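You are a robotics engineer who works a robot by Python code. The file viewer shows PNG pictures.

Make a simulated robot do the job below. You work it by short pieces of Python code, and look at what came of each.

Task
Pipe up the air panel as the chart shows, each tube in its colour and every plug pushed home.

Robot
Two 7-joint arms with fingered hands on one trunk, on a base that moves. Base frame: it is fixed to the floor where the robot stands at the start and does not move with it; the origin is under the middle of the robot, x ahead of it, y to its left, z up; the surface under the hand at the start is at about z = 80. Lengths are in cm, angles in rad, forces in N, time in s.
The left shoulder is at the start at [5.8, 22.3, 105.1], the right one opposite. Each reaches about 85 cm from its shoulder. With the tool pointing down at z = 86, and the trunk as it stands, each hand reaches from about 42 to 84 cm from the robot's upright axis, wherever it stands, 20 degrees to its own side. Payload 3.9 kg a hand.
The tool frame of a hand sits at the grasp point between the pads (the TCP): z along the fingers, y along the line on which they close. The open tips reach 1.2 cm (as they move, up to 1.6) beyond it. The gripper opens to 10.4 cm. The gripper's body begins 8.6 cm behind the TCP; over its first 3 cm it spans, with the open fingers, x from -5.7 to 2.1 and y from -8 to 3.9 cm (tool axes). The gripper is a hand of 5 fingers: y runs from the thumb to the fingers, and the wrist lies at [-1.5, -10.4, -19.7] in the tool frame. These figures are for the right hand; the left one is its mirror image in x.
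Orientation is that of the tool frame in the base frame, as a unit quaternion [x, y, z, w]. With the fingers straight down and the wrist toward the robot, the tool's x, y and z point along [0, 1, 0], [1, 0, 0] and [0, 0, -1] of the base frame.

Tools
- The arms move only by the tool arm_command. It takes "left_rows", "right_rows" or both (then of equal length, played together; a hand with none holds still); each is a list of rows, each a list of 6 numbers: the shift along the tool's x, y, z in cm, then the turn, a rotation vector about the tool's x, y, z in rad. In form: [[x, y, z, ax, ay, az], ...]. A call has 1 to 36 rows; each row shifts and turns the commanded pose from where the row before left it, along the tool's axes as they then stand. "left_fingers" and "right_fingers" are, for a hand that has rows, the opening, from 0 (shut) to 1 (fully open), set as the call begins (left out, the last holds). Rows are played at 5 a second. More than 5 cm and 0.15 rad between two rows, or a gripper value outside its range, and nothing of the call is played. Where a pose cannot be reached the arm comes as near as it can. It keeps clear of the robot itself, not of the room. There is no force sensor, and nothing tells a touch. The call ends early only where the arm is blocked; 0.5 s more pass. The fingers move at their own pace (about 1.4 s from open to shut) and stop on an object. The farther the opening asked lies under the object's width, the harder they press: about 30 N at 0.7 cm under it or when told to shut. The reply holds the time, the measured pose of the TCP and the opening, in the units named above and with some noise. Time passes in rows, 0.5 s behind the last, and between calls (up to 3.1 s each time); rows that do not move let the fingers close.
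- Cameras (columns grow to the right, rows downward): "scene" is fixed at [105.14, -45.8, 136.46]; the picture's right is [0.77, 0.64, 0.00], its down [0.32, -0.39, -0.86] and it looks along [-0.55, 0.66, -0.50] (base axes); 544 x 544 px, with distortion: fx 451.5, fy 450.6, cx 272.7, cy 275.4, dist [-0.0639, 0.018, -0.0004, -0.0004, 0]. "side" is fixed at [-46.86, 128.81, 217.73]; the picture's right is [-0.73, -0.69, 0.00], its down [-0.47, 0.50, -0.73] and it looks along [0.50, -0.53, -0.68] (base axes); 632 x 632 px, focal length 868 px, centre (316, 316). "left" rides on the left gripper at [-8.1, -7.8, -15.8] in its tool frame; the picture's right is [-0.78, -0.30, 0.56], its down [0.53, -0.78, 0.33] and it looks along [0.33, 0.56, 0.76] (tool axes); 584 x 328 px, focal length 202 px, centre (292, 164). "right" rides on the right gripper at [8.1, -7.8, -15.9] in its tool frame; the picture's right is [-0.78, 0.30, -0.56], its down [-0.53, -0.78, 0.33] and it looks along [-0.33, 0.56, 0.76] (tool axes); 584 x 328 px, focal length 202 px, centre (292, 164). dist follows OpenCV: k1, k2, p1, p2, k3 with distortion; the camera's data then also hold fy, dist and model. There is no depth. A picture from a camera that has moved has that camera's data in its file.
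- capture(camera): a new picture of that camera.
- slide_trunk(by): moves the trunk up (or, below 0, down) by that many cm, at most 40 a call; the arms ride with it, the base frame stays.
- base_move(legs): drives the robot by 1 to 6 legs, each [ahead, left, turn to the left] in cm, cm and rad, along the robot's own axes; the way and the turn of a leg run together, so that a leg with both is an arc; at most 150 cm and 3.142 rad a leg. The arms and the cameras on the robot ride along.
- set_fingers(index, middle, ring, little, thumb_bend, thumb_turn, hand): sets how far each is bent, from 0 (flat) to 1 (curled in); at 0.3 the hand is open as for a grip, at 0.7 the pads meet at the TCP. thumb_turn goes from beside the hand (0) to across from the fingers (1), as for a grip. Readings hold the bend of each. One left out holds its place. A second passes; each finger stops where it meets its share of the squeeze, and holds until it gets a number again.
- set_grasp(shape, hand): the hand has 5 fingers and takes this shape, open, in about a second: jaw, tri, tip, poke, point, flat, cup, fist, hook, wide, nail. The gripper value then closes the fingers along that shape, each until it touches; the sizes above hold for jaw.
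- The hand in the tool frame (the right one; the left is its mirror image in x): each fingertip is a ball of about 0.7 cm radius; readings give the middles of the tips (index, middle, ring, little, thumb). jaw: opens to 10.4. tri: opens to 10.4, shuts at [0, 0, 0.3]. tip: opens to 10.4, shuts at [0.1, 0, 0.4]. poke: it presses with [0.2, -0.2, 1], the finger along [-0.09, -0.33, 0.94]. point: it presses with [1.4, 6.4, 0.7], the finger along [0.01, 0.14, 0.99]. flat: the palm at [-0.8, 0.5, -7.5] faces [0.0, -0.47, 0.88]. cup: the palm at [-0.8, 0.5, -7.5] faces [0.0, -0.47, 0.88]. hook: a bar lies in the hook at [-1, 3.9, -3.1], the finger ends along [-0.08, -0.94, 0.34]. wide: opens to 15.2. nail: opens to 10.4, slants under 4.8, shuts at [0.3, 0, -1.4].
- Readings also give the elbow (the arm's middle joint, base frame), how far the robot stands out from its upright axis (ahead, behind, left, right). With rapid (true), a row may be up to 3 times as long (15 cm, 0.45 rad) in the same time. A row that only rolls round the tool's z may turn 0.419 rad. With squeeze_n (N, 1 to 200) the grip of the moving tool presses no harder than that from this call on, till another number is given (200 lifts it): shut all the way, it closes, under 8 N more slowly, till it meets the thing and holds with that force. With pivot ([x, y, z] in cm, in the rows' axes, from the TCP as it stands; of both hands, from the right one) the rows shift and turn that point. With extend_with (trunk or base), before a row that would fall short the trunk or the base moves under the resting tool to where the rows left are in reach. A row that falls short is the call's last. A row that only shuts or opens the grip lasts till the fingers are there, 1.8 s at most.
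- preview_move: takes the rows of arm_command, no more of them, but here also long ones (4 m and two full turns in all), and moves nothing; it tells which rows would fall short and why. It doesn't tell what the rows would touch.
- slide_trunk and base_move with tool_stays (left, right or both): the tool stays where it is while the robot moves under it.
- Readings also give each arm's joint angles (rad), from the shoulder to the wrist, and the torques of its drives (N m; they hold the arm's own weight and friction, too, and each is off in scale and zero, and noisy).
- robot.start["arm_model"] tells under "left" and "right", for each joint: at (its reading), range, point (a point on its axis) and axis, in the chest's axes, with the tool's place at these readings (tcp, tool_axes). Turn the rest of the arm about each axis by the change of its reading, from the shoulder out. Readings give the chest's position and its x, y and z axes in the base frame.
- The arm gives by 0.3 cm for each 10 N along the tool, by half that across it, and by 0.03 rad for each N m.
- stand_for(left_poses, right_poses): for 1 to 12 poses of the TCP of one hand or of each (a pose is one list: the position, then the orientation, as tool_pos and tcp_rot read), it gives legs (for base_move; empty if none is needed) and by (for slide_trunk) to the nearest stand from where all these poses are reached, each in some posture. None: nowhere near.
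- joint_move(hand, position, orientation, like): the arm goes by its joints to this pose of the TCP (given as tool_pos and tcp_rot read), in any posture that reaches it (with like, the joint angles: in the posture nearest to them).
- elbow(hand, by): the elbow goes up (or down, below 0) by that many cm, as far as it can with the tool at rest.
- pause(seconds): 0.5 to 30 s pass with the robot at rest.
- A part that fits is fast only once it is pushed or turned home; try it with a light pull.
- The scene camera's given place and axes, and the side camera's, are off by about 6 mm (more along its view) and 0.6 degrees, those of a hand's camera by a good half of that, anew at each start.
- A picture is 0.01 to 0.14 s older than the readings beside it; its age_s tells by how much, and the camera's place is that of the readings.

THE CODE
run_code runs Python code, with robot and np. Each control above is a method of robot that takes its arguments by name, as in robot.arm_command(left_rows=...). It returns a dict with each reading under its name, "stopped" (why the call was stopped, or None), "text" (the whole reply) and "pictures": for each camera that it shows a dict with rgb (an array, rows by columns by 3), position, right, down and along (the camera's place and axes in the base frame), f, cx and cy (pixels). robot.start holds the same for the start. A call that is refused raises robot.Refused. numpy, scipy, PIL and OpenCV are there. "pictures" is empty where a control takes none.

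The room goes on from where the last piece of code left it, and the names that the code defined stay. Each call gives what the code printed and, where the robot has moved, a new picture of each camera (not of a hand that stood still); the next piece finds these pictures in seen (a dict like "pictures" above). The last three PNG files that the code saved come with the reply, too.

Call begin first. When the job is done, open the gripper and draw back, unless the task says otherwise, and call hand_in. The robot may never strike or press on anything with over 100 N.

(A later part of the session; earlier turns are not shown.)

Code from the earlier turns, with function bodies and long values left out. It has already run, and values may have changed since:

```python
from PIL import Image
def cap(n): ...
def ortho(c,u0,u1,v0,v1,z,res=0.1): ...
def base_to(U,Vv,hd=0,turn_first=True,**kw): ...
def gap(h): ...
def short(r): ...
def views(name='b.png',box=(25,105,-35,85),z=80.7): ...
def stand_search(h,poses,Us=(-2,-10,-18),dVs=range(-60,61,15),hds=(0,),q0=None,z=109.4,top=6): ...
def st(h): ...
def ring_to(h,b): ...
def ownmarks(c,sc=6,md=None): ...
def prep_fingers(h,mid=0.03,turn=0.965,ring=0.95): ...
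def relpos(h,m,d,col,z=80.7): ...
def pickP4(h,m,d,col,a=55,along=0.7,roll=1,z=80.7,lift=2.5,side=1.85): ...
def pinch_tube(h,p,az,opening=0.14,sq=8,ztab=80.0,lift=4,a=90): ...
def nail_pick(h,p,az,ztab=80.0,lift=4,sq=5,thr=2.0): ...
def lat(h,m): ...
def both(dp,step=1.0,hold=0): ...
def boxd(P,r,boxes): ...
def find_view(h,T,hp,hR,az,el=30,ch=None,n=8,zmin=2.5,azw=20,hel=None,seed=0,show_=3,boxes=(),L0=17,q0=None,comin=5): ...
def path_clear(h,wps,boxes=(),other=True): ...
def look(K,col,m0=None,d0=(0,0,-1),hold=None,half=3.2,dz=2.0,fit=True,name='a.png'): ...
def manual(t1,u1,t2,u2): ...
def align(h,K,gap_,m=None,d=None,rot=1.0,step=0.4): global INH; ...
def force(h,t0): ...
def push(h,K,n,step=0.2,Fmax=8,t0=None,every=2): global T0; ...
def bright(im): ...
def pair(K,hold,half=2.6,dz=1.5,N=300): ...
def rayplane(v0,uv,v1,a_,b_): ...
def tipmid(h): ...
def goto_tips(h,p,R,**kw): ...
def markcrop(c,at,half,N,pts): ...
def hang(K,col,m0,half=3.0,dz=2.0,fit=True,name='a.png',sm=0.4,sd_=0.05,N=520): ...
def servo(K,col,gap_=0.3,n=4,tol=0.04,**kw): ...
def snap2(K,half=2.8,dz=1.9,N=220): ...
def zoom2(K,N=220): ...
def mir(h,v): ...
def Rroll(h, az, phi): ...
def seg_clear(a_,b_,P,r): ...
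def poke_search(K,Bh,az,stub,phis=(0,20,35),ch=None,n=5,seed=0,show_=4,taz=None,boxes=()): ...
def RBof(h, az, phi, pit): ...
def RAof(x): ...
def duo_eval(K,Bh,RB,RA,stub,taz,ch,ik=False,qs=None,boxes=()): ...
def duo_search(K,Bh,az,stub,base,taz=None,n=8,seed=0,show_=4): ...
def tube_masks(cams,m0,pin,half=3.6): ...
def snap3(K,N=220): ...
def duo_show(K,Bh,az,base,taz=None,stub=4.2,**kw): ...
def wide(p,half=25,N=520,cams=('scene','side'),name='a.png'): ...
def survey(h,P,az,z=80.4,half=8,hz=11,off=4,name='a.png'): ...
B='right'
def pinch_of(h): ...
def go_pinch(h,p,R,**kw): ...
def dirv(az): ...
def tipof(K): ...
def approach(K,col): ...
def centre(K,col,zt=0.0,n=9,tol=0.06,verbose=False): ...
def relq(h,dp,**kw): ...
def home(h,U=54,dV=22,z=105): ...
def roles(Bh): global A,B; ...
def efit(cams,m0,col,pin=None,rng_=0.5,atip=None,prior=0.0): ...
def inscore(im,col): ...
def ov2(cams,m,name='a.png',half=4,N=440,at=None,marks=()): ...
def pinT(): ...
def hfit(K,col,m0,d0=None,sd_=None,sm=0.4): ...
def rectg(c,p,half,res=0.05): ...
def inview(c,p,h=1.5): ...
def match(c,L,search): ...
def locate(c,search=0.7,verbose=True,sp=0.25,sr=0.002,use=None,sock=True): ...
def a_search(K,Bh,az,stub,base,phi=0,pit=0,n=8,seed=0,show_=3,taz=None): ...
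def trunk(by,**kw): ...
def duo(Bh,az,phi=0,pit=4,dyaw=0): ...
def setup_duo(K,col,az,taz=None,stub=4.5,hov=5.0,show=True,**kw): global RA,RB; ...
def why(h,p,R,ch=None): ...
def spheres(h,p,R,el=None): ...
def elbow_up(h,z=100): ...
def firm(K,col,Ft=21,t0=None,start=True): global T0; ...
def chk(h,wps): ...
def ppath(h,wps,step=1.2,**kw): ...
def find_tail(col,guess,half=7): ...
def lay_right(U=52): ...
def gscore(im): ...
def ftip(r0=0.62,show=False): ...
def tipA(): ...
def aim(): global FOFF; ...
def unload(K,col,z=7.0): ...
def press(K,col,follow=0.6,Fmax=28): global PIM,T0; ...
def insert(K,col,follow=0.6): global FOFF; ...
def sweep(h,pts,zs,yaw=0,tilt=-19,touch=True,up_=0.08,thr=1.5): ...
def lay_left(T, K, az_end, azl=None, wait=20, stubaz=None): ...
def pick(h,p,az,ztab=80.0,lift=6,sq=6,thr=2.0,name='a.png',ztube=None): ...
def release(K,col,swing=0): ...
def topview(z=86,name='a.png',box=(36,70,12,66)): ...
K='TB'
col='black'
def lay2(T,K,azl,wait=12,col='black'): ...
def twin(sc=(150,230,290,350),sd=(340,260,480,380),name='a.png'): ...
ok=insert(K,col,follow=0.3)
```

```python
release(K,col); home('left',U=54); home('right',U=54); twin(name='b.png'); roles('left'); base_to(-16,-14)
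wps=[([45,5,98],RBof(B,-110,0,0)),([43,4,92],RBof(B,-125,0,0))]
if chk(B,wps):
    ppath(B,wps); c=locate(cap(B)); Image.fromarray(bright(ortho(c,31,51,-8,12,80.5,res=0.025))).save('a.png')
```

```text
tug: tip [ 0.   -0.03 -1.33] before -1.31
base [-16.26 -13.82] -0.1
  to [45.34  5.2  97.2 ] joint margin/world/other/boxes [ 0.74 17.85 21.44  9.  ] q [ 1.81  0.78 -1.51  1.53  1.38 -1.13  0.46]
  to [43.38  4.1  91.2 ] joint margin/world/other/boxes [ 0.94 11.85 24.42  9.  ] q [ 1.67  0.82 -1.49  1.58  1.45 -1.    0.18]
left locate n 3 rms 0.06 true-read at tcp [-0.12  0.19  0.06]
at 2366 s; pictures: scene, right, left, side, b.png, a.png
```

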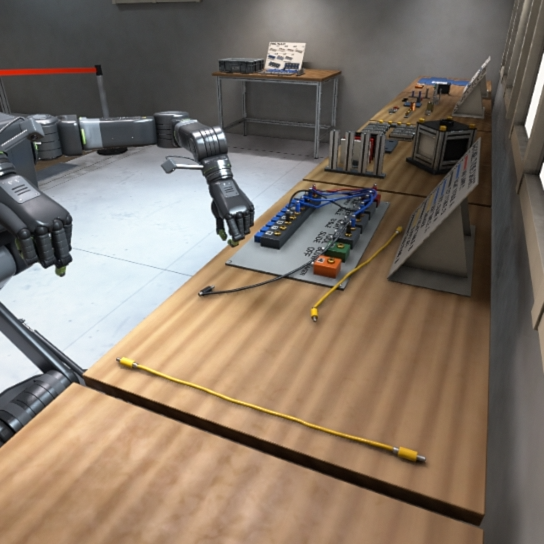

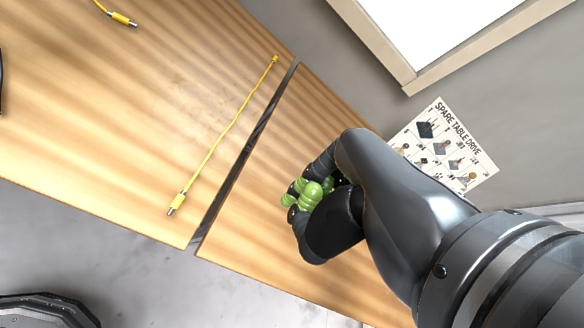

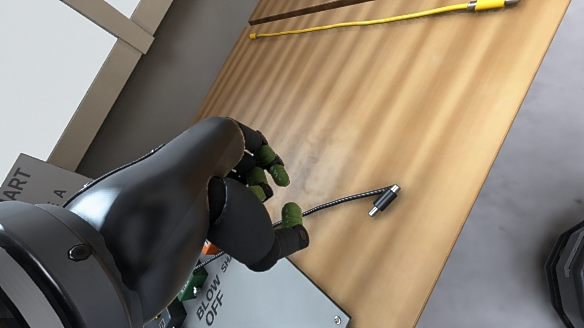

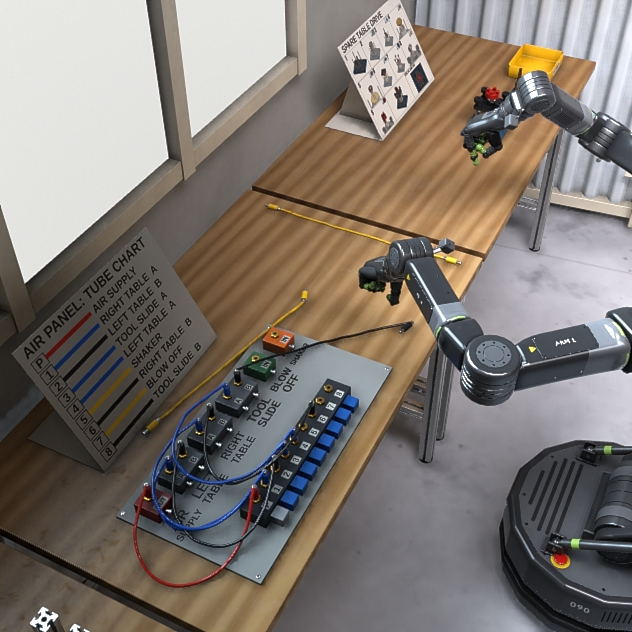

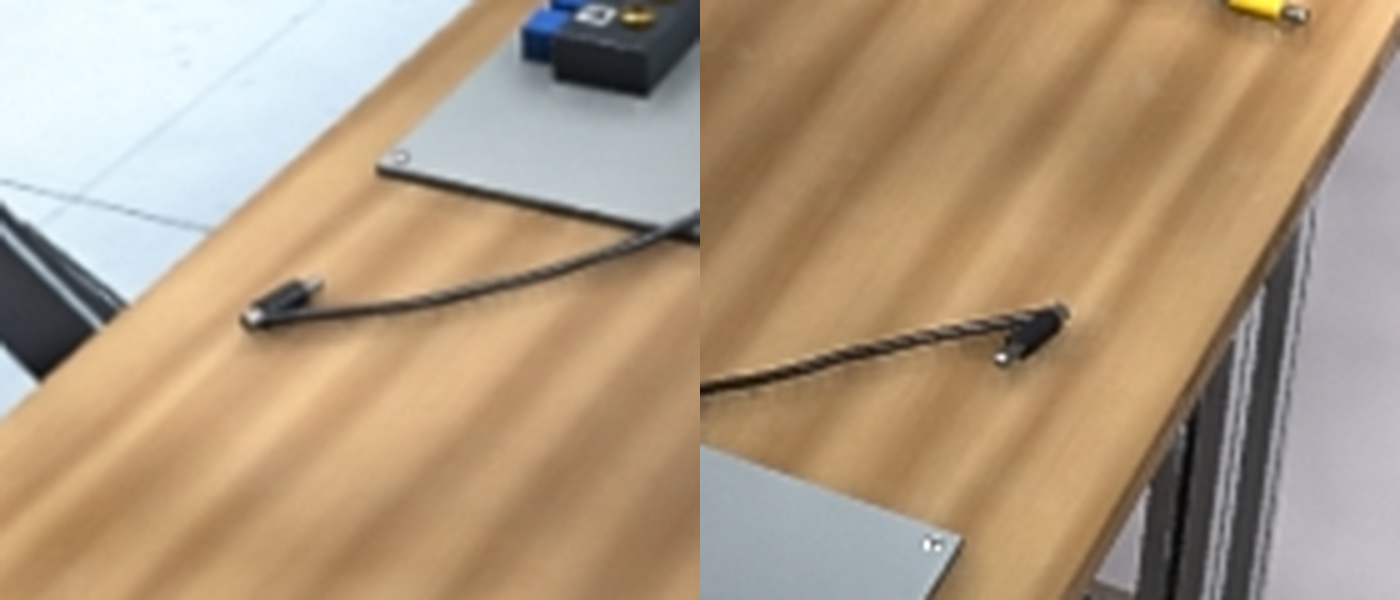

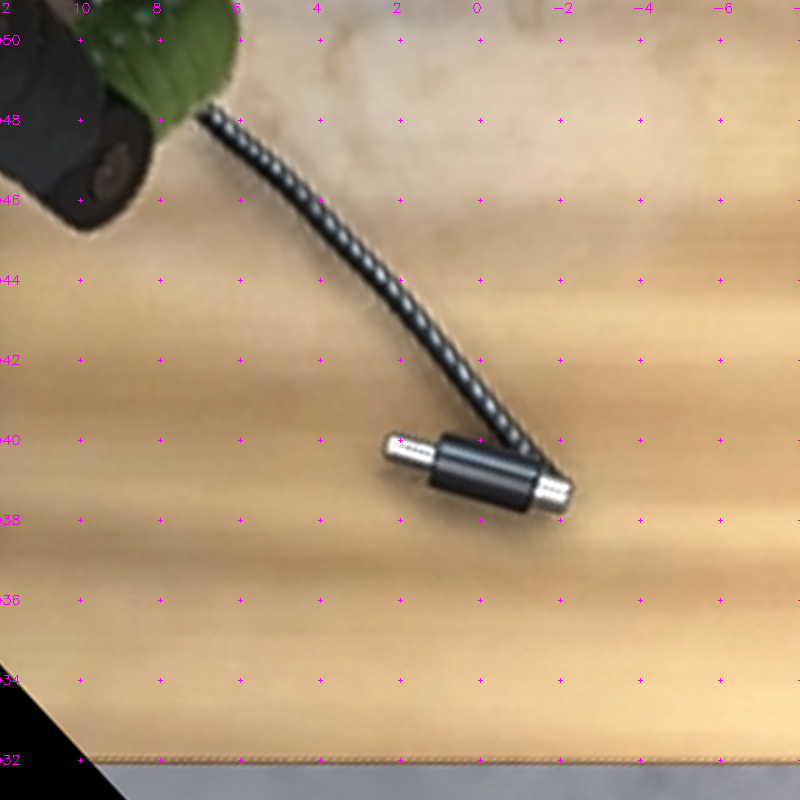

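```python
ok=pick('left',[42.45,0.45],-140,ztab=80.05,name='b.png'); print(ok,pinch_of(B))
```

```text
touch True [ 0.07  0.14 -0.05]
True [42.26  0.53 85.88]
at 2376 s; pictures: scene, left, side, b.png
```

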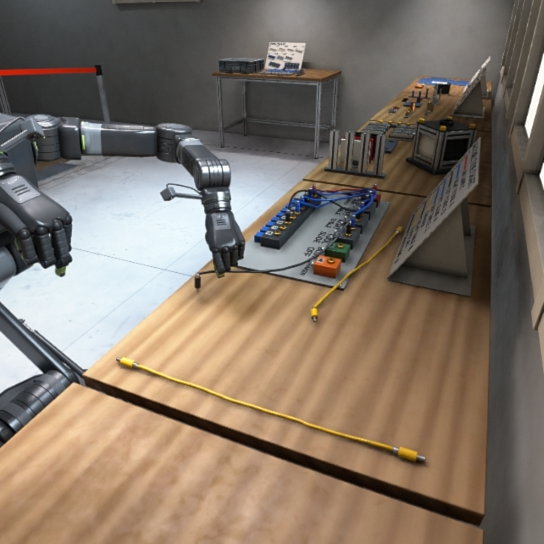

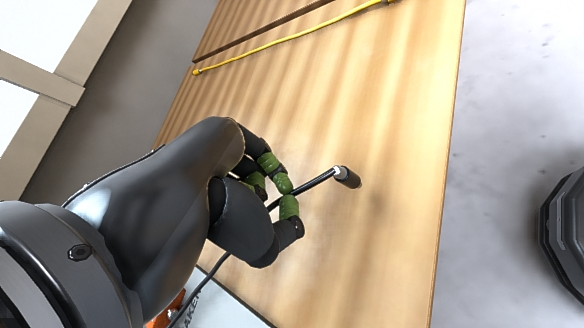

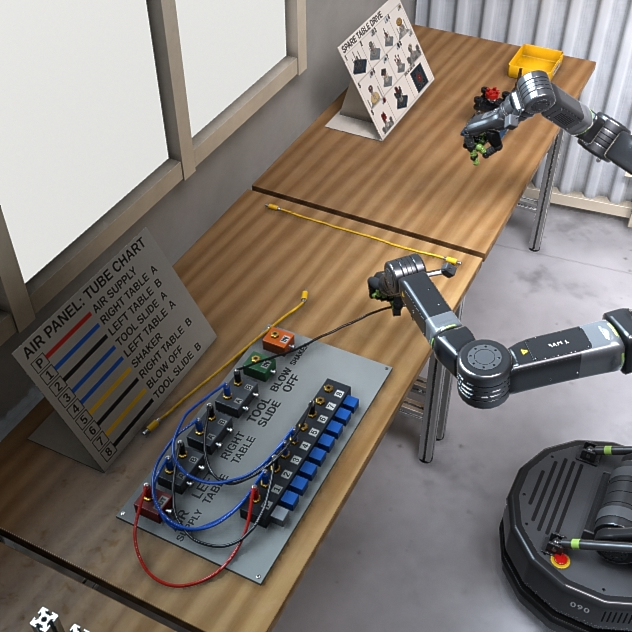

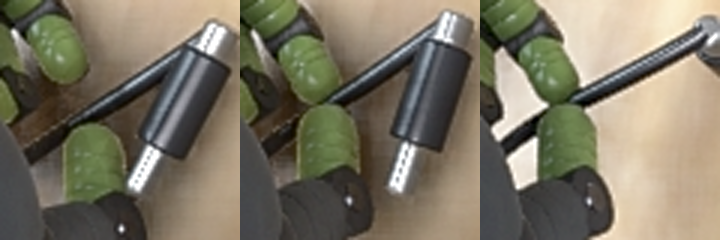

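```python
K='8'; col='black'
ppath(B,[([43.5,4,94],RBof(B,-125,4,0)),([44.5,8,103],RBof(B,-105,6,0))])
base_to(-16,-1); print(pinch_of(B))
ppath(B,[([44.5,20,104],RBof(B,-88,6,0))]); base_to(-16,11); print(pinch_of(B))
base_to(-16,26,tool_stays='left'); print(pinch_of(B))
for az in (-72,-80,-90): duo_show(K,'left',az,(-16,26,0),stub=4.7,pit=4)
```

```text
base [-15.7   -0.95] -0.5
[ 44.97  20.85 103.01]
base [-16.15  10.73] 0.2
[ 43.96  32.65 103.98]
base [-16.33  26.23] 0.1
[ 43.82  32.71 104.  ]
8 -72 (-16, 26, 0) {'mA': 0.6, 'mB': 0.7, 'ez': 99.0, 'tilt': 15.6, 'co': 2.4, 'cw': 1.1, 'vb': 1.2, 'va': 5.4, 'daz': 27.7, 'elA': 36.3, 'elB': 66.1, 'J': 11.5} [ 1.34  0.33 -1.12  0.91  2.29 -1.04 -1.2 ] [ 1.78  0.39 -1.74  1.55  1.   -1.34  1.62]
8 -80 (-16, 26, 0) {'mA': 0.6, 'mB': 0.7, 'ez': 99.2, 'tilt': 15.6, 'co': 2.4, 'cw': 1.6, 'vb': 1.2, 'va': 5.4, 'daz': 27.7, 'elA': 36.3, 'elB': 66.1, 'J': 8.7} [ 1.34  0.43 -1.22  1.12  2.29 -0.79 -1.07] [ 1.74  0.43 -1.69  1.55  0.99 -1.27  1.45]
8 -90 (-16, 26, 0) {'mA': 0.7, 'mB': 0.8, 'ez': 100.3, 'tilt': 15.6, 'co': 2.4, 'cw': 2.2, 'vb': 1.2, 'va': 5.4, 'daz': 27.7, 'elA': 36.3, 'elB': 66.1, 'J': 7.8} [ 1.38  0.53 -1.35  1.32  2.19 -0.5  -0.84] [ 1.7   0.46 -1.64  1.52  1.02 -1.16  1.22]
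at 2393 s; pictures: scene, right, left, side
```

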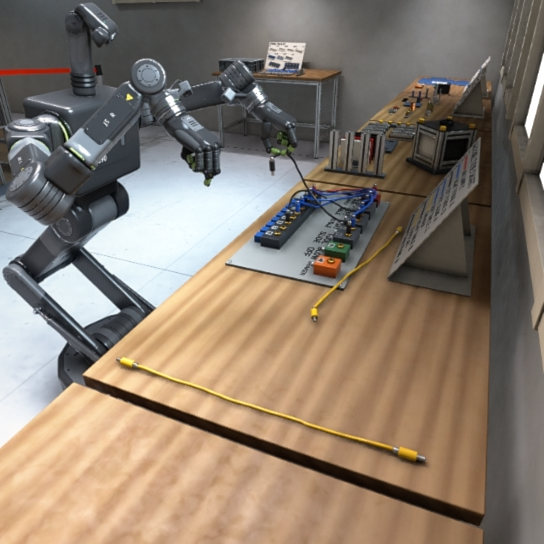

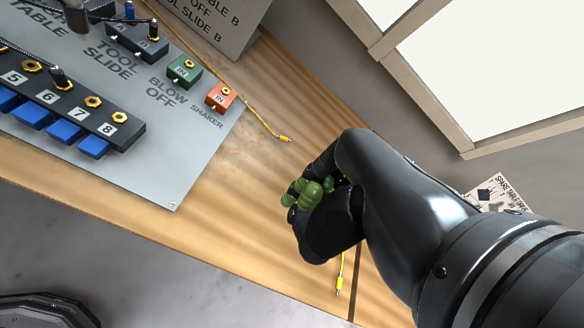

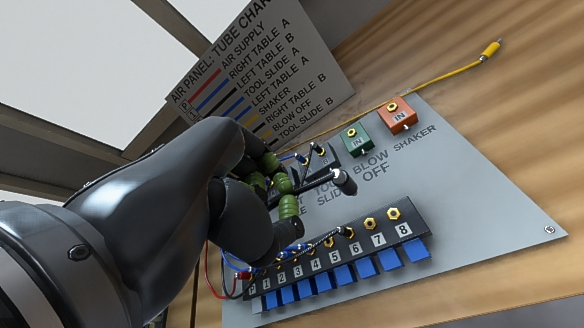

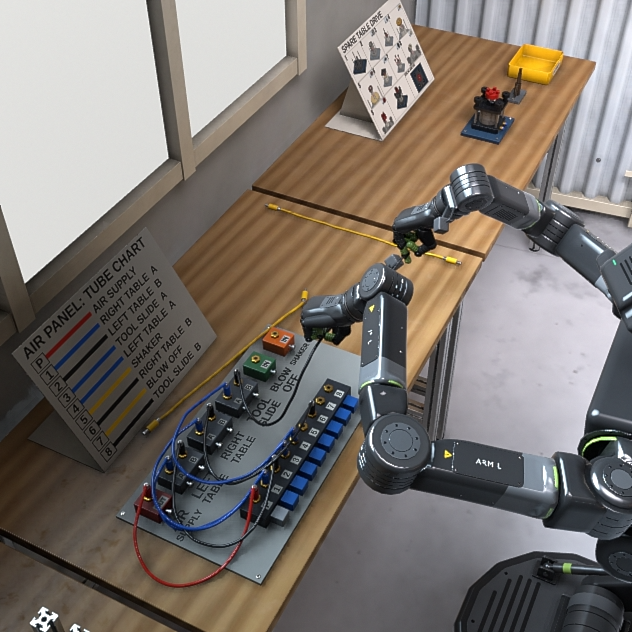

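```python
wps=[([38,33,103],RBof(B,-72,-5,0)),([36,33,97],RBof(B,-68,-8,0))]
if chk(B,wps): ppath(B,wps,step=0.7)
twin((230,140,400,286),(170,330,380,510))
```

```text
to [ 38.08  33.34 102.18] joint margin/world/other/boxes [ 0.53 15.01  4.95  9.  ] q [ 2.19  0.39 -1.8   1.63  1.47 -1.48  1.52]
  to [36.01 33.33 96.17] joint margin/world/other/boxes [ 0.54 10.26  5.74  9.  ] q [ 2.11  0.41 -1.84  1.72  1.43 -1.46  1.68]
at 2401 s; pictures: scene, left, side, a.png
```

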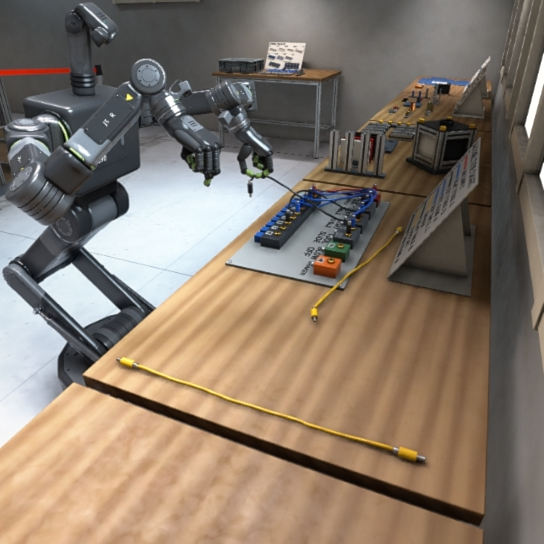

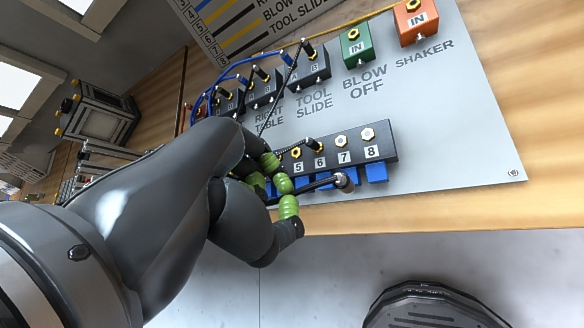

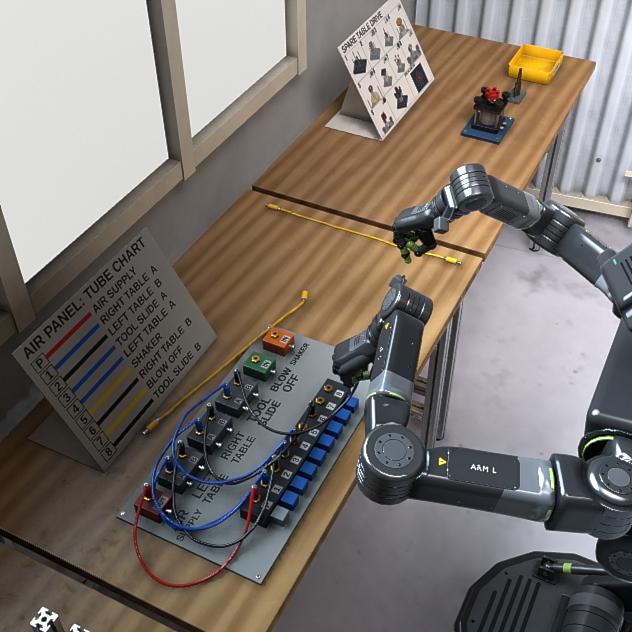

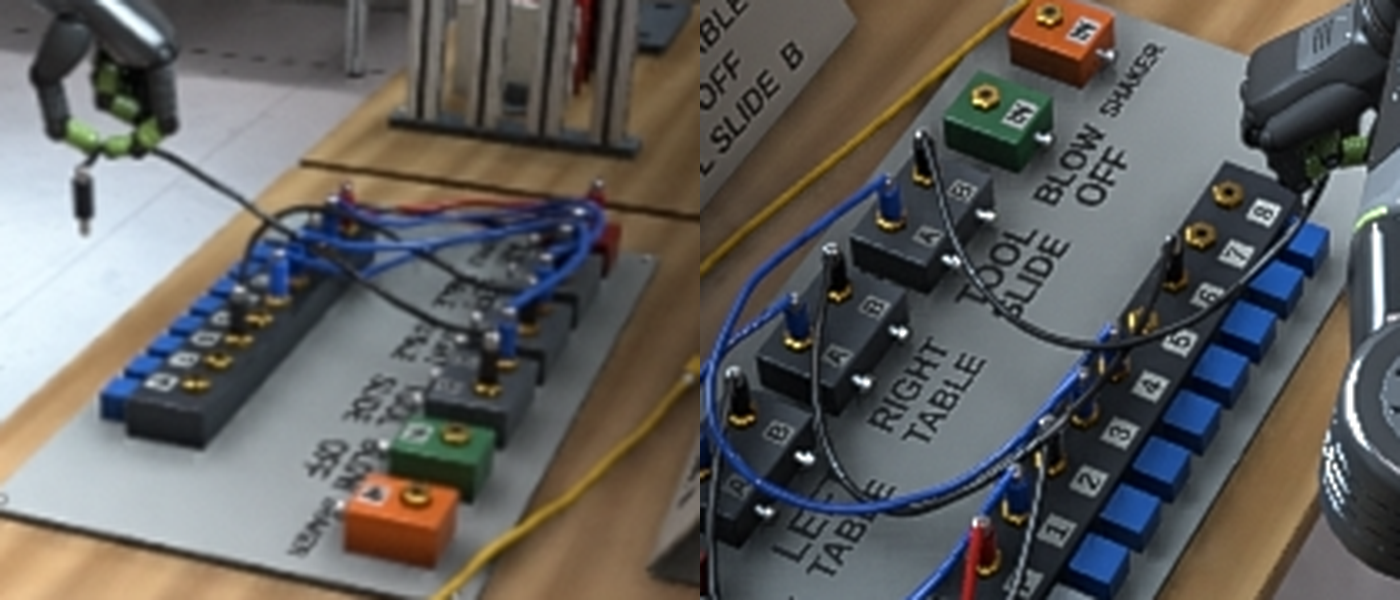

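```python
duo_show(K,'left',-74,(-16,26,0),stub=4.7,pit=0)
ppath(B,[([41,32.5,95],RBof(B,-72,-4,0))],step=0.6)
print(setup_duo(K,col,-74,stub=4.7,pit=0)); twin((230,140,400,286),(170,330,380,510),name='b.png')
```

```text
8 -74 (-16, 26, 0) {'mA': 0.6, 'mB': 0.6, 'ez': 98.9, 'tilt': 16.2, 'co': 2.0, 'cw': 1.3, 'vb': 1.3, 'va': 5.4, 'daz': 23.9, 'elA': 35.8, 'elB': 64.7, 'J': 13.5} [ 1.34  0.31 -1.1   0.87  2.29 -1.08 -1.22] [ 1.79  0.36 -1.76  1.52  1.02 -1.36  1.54]
  to [ 47.89  18.76 100.52] joint margin/world/other/boxes [ 0.63 16.03  6.6   9.  ] q [ 1.49  0.37 -0.86  0.75  2.15 -1.37 -1.1 ]
  to [46.51 23.57 95.52] joint margin/world/other/boxes [ 0.65 10.    5.59  9.  ] q [ 1.4   0.37 -0.99  0.89  2.22 -1.2  -1.12]
fit-prior [-0.65  0.08  0.21] tip [-0.75  0.2   5.19] score 0.62 hinge-pinch [ 0.7  -4.52  0.48] n [15, 21]
True
at 2413 s; pictures: scene, right, left, side, a.png, b.png
```

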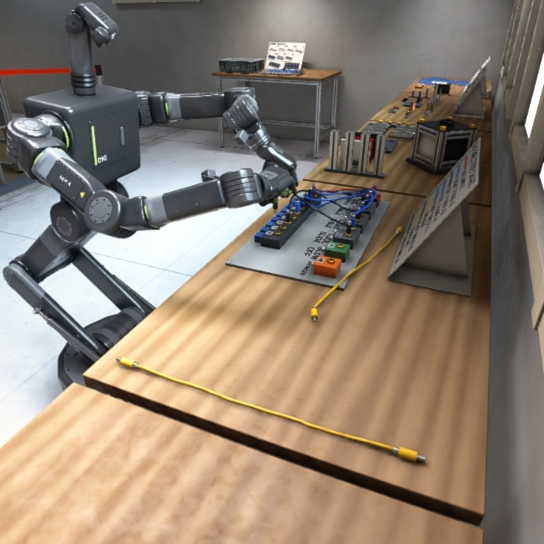

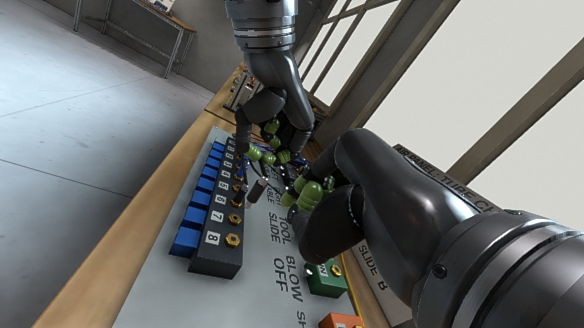

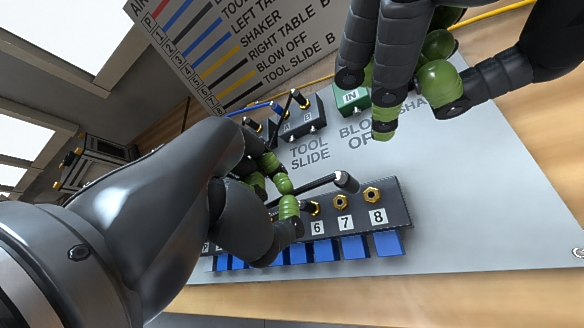

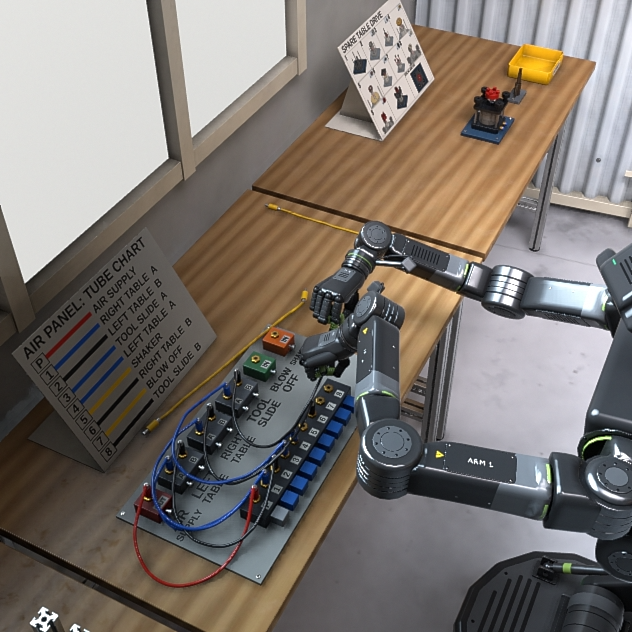

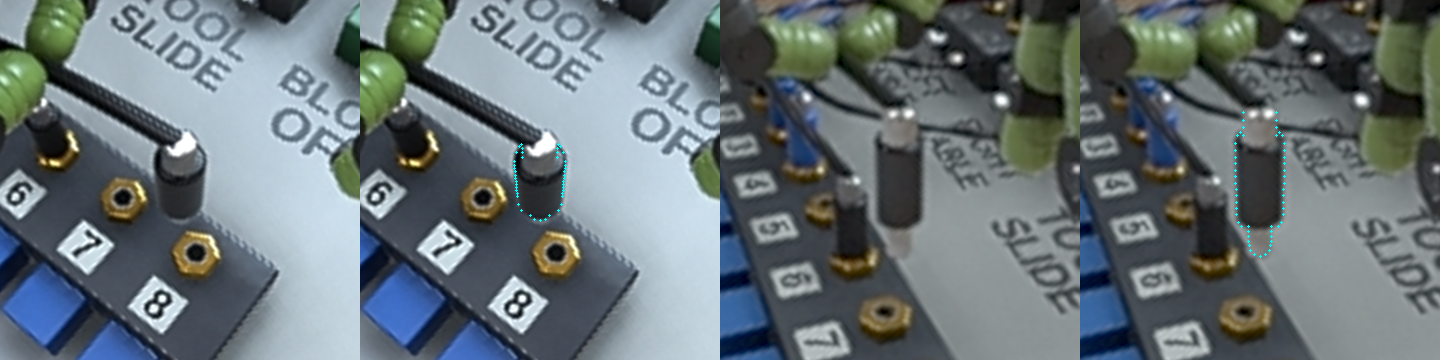

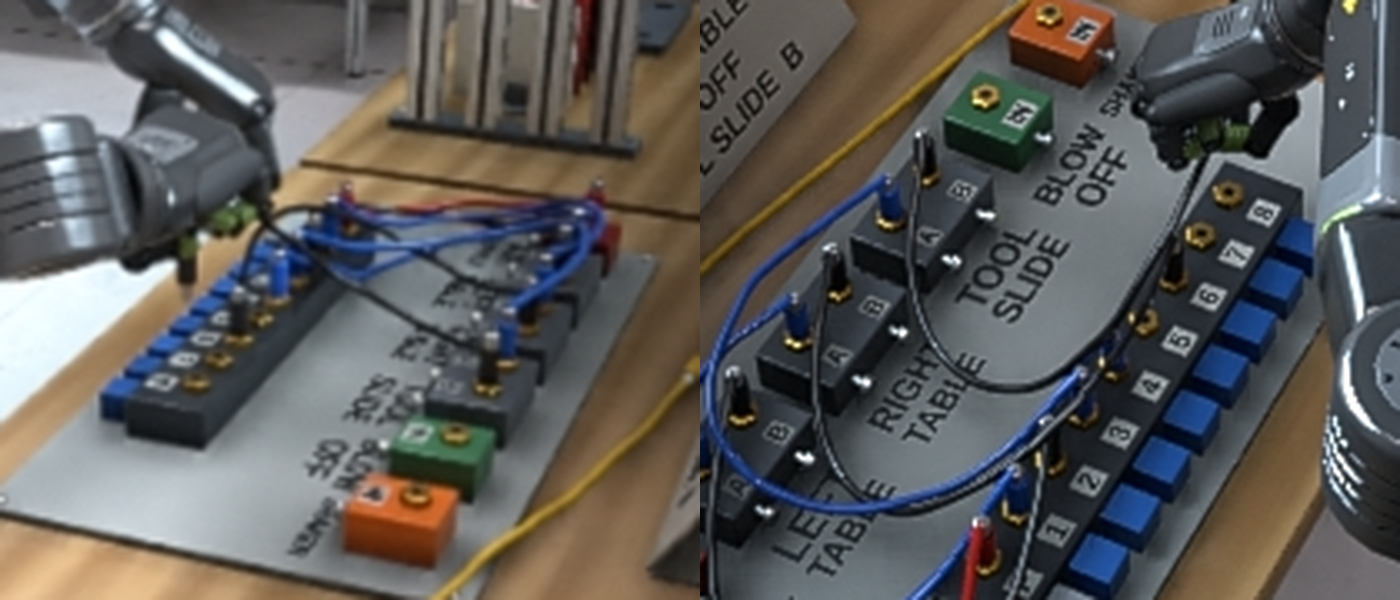

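```python
ok=insert(K,col,follow=0); print(ok); twin((230,140,400,286),(170,330,380,510),name='b.png')
```

```text
elbow [ 18.77  -6.19 101.  ] [ 0.05  0.11 -0.1 ]
hover tip [0.02 0.1  0.4 ] A [0.04 0.04 7.19]
centred [-0.03 -0.01 -0.05] after 3
finger offset [-0.05 -0.15 -0.05] score 2.5
finger offset [-0.1  -0.25 -0.1 ] score 2.0
start tip [-0.07 -0.09 -0.07] A [-0.17 -0.27  5.75]
F,tip z,A z: [(0.9, -0.27, 5.31), (2.3, -0.37, 5.08), (3.4, -0.49, 4.97), (3.4, -0.77, 4.74), (5.0, -0.81, 4.57), (6.9, -1.03, 4.4), (9.1, -1.07, 4.51), (11.1, -1.09, 4.22), (13.7, -1.11, 4.26), (14.7, -1.41, 3.99), (18.9, -1.43, 4.08)]
home True free tip [ 0.02  0.04 -1.47]
True
at 2434 s; pictures: scene, right, left, side, a.png, b.png
```

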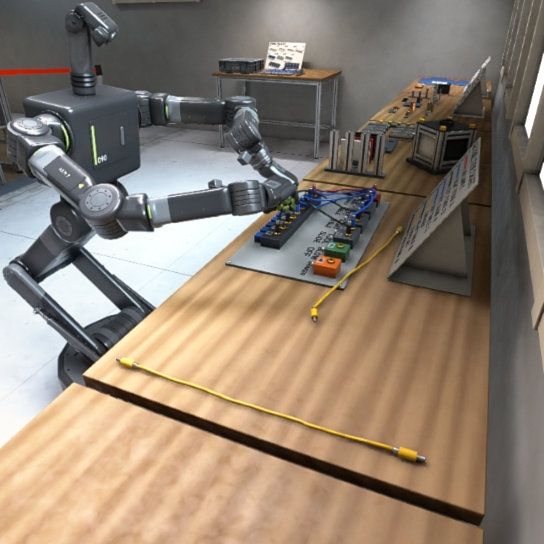

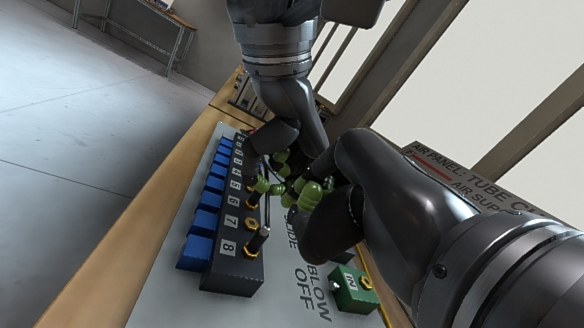

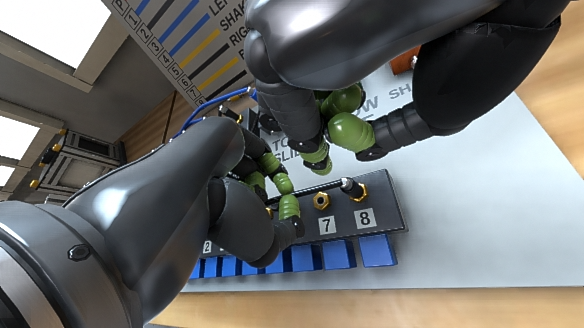

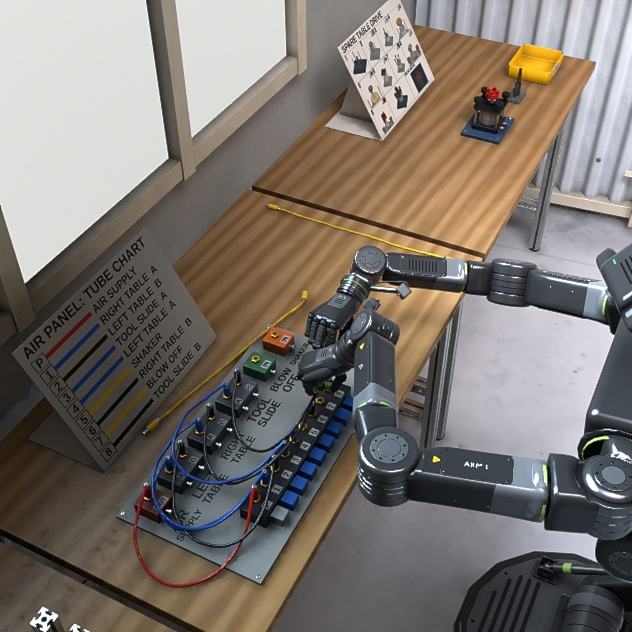

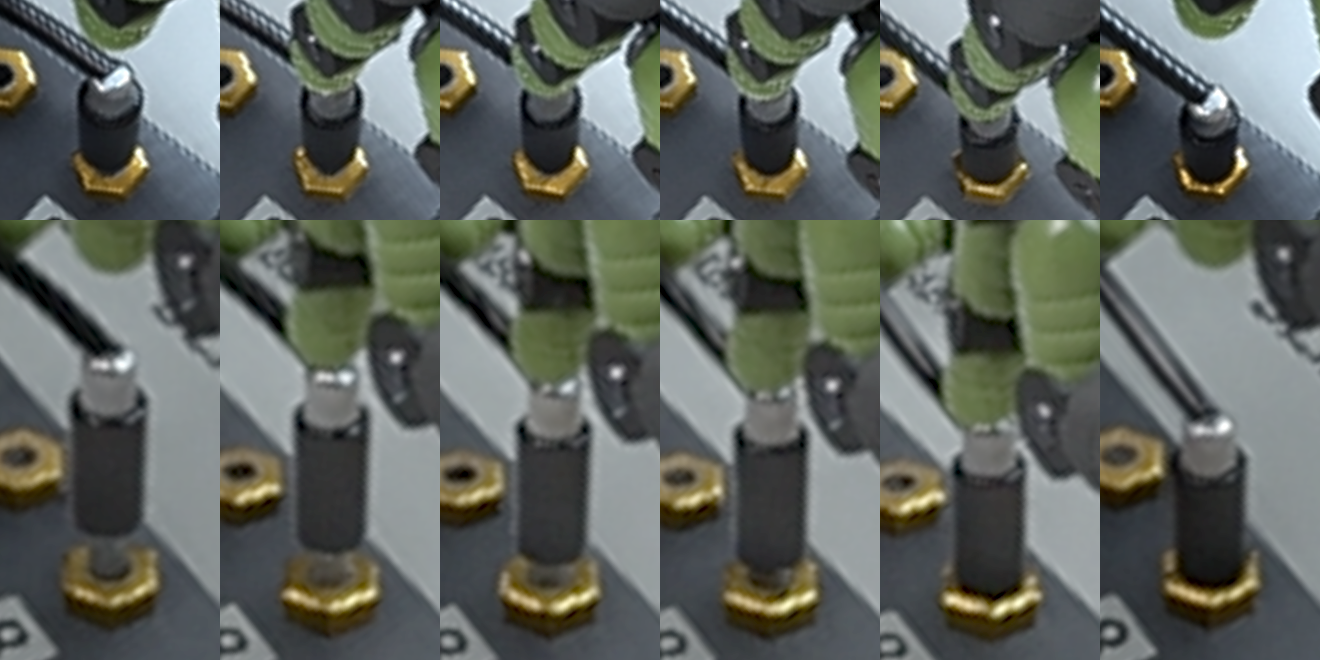

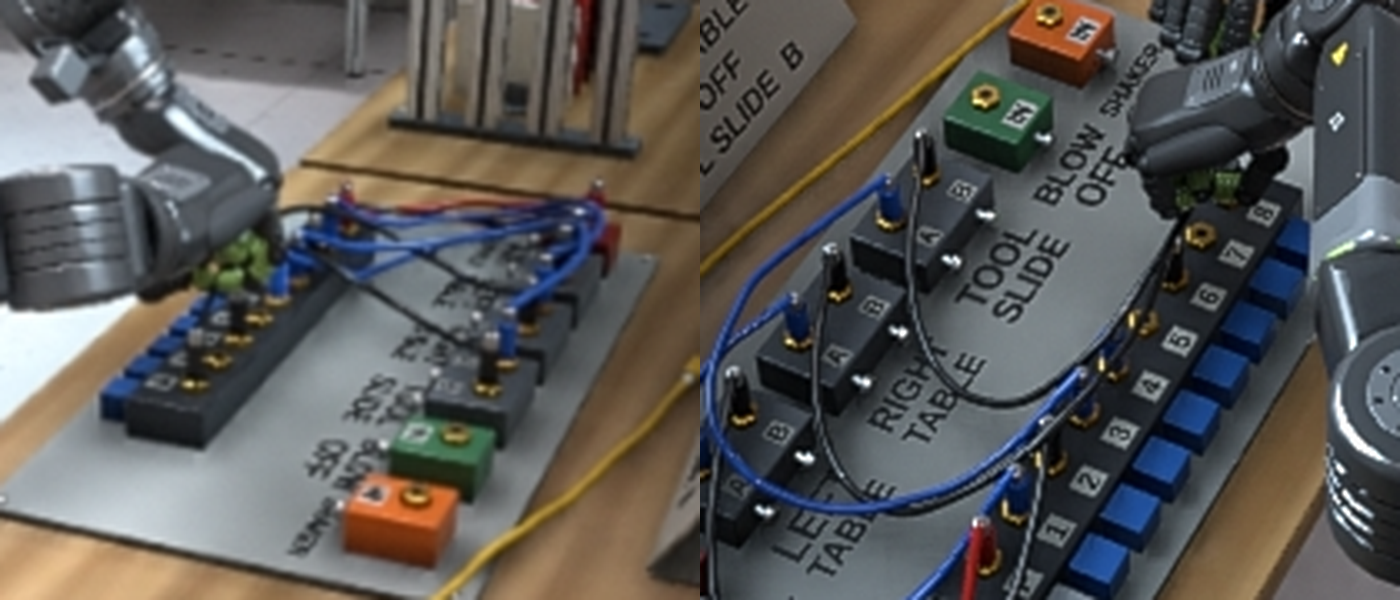

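```python
release(K,col,swing=22); home('right',U=54); 
c=locate(cap('left')); Image.fromarray(bright(ortho(c,37,57,24,48,88.0,res=0.03))).save('a.png'); twin((230,140,400,286),(170,330,380,510),name='b.png')
```

```text
tug: tip [ 0.02  0.22 -1.49] before -1.47
  to [43.07 31.92 89.14] joint margin/world/other/boxes [0.48 2.19 1.84 9.  ] q [ 1.92  0.19 -1.9   1.42  1.22 -1.52  1.91]
left locate n 26 rms 0.07 true-read at tcp [0.   0.04 0.03]
at 2448 s; pictures: scene, right, left, side, a.png, b.png
```

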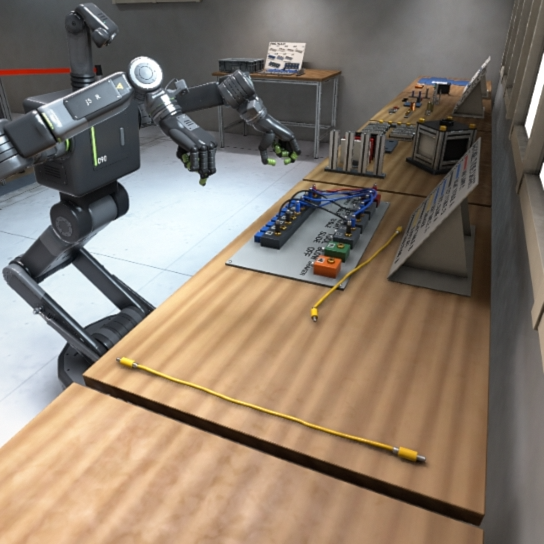

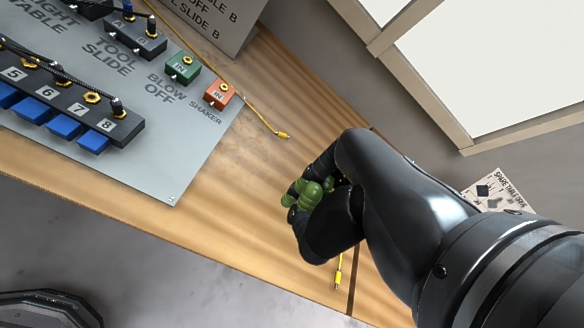

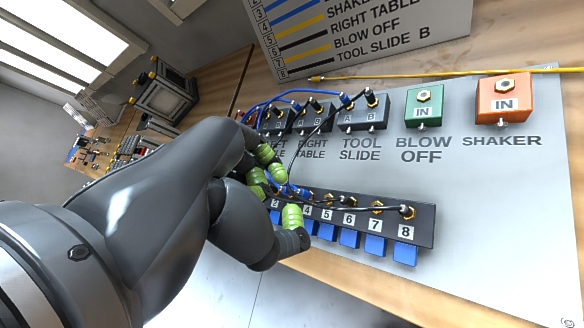

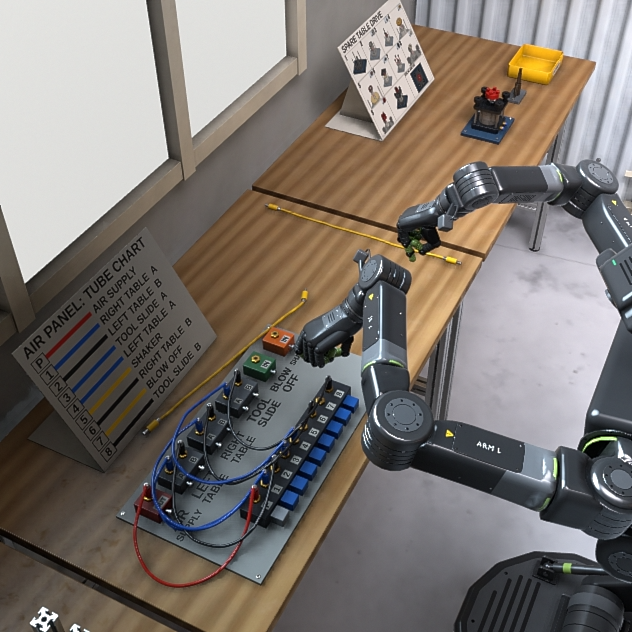

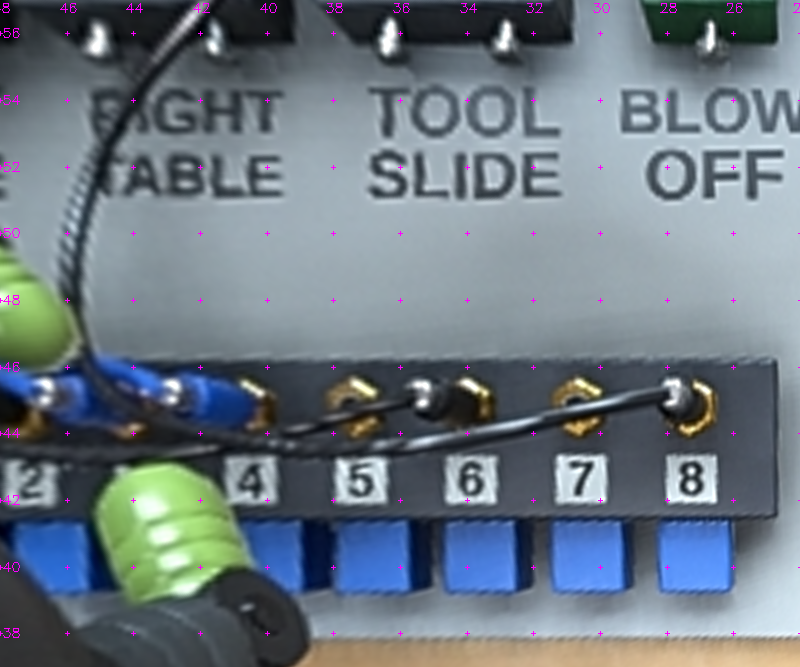

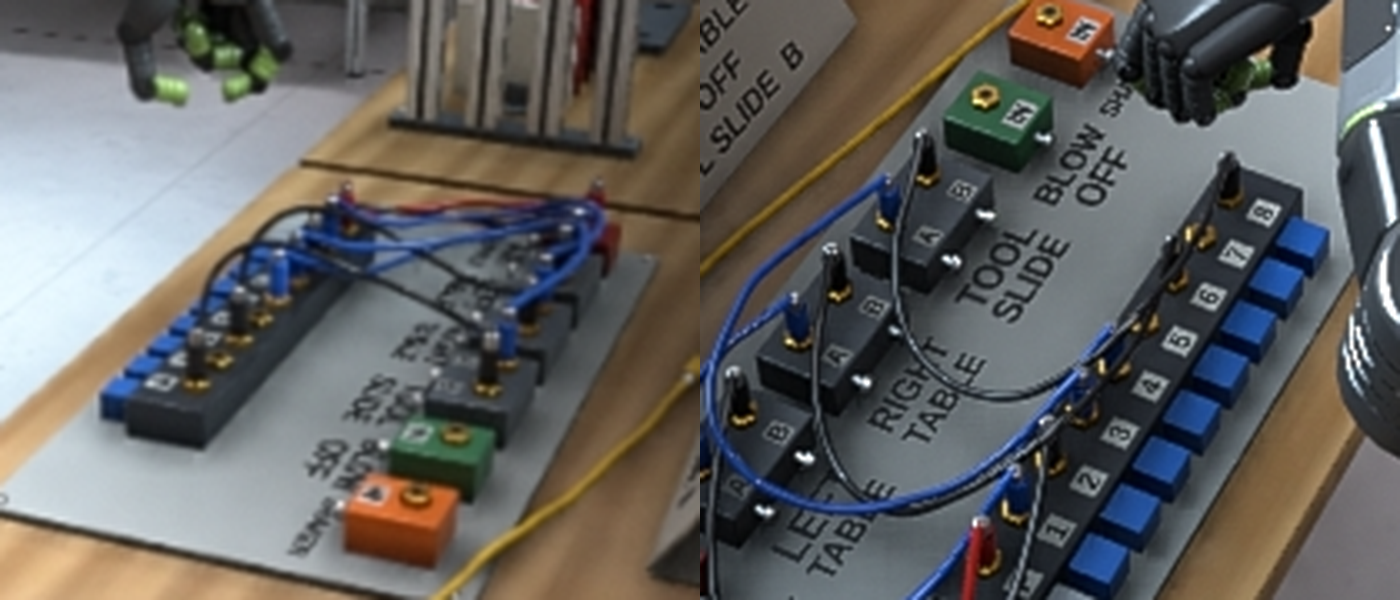

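```python
home('left',U=54); roles('right'); base_to(-6,-11)
wps=[([46,-29,98],RBof(B,150,0,0)),([47,-27,92],RBof(B,180,0,0))]
if chk(B,wps):
    ppath(B,wps); c=locate(cap(B)); Image.fromarray(bright(ortho(c,35,53,-36,-18,80.5,res=0.025))).save('a.png')
```

```text
base [ -5.67 -10.4 ] -0.1
  to [ 46.38 -28.93  97.2 ] joint margin/world/other/boxes [ 0.68 17.85 22.46  9.  ] q [ 1.74  0.92 -1.41  1.68  1.8  -1.15 -0.29]
  to [ 47.3  -26.75  91.2 ] joint margin/world/other/boxes [ 0.73 11.85 30.38  9.  ] q [ 1.63  0.75 -1.43  1.42  2.03 -1.28 -0.96]
right locate n 2 rms 0.08 true-read at tcp [-0.16  0.15  0.04]
at 2464 s; pictures: scene, right, left, side, a.png
```

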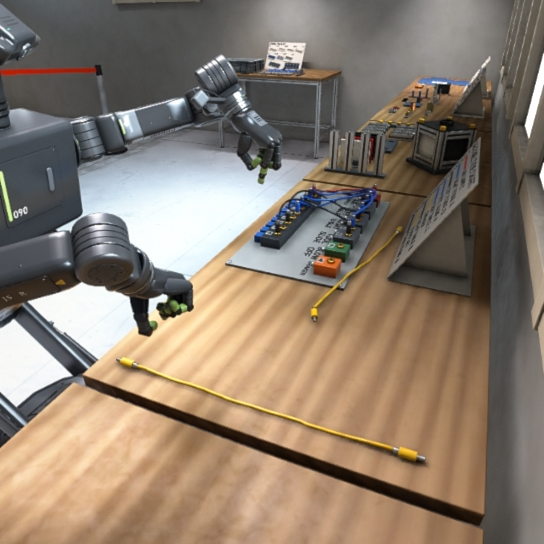

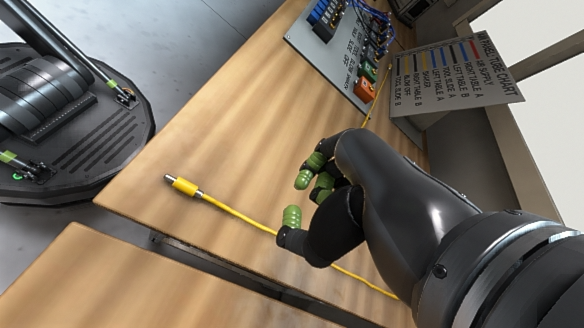

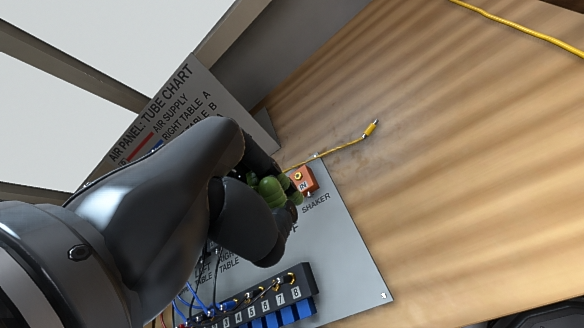

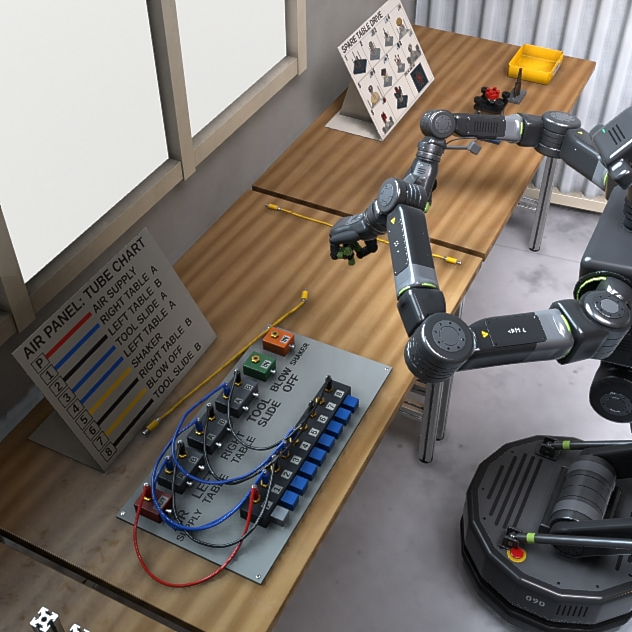

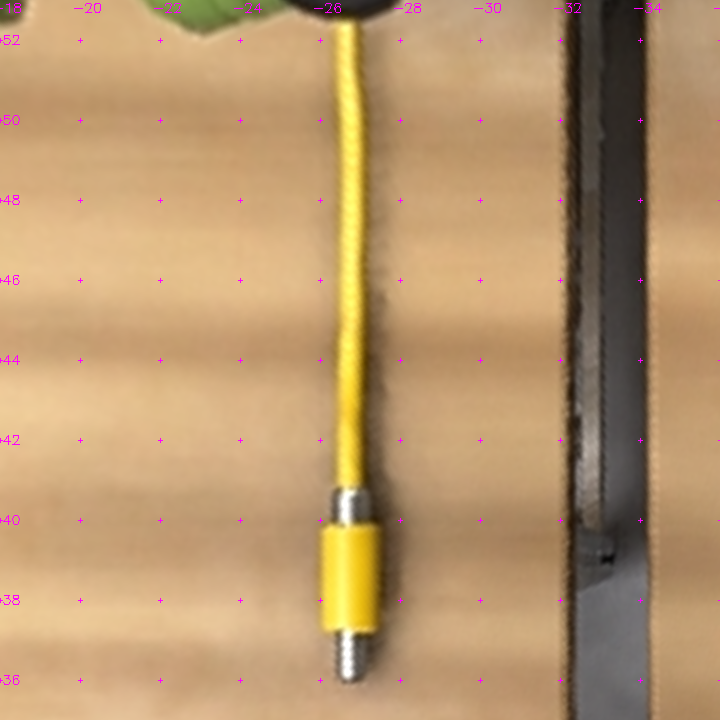

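```python
ok=pick('right',[45.5,-26.95],180,ztab=80.05,name='b.png'); print(ok,pinch_of(B))
```

```text
touch True [-0.09 -0.05 -0.04]
True [ 45.56 -27.24  85.82]
at 2473 s; pictures: scene, right, side, b.png
```

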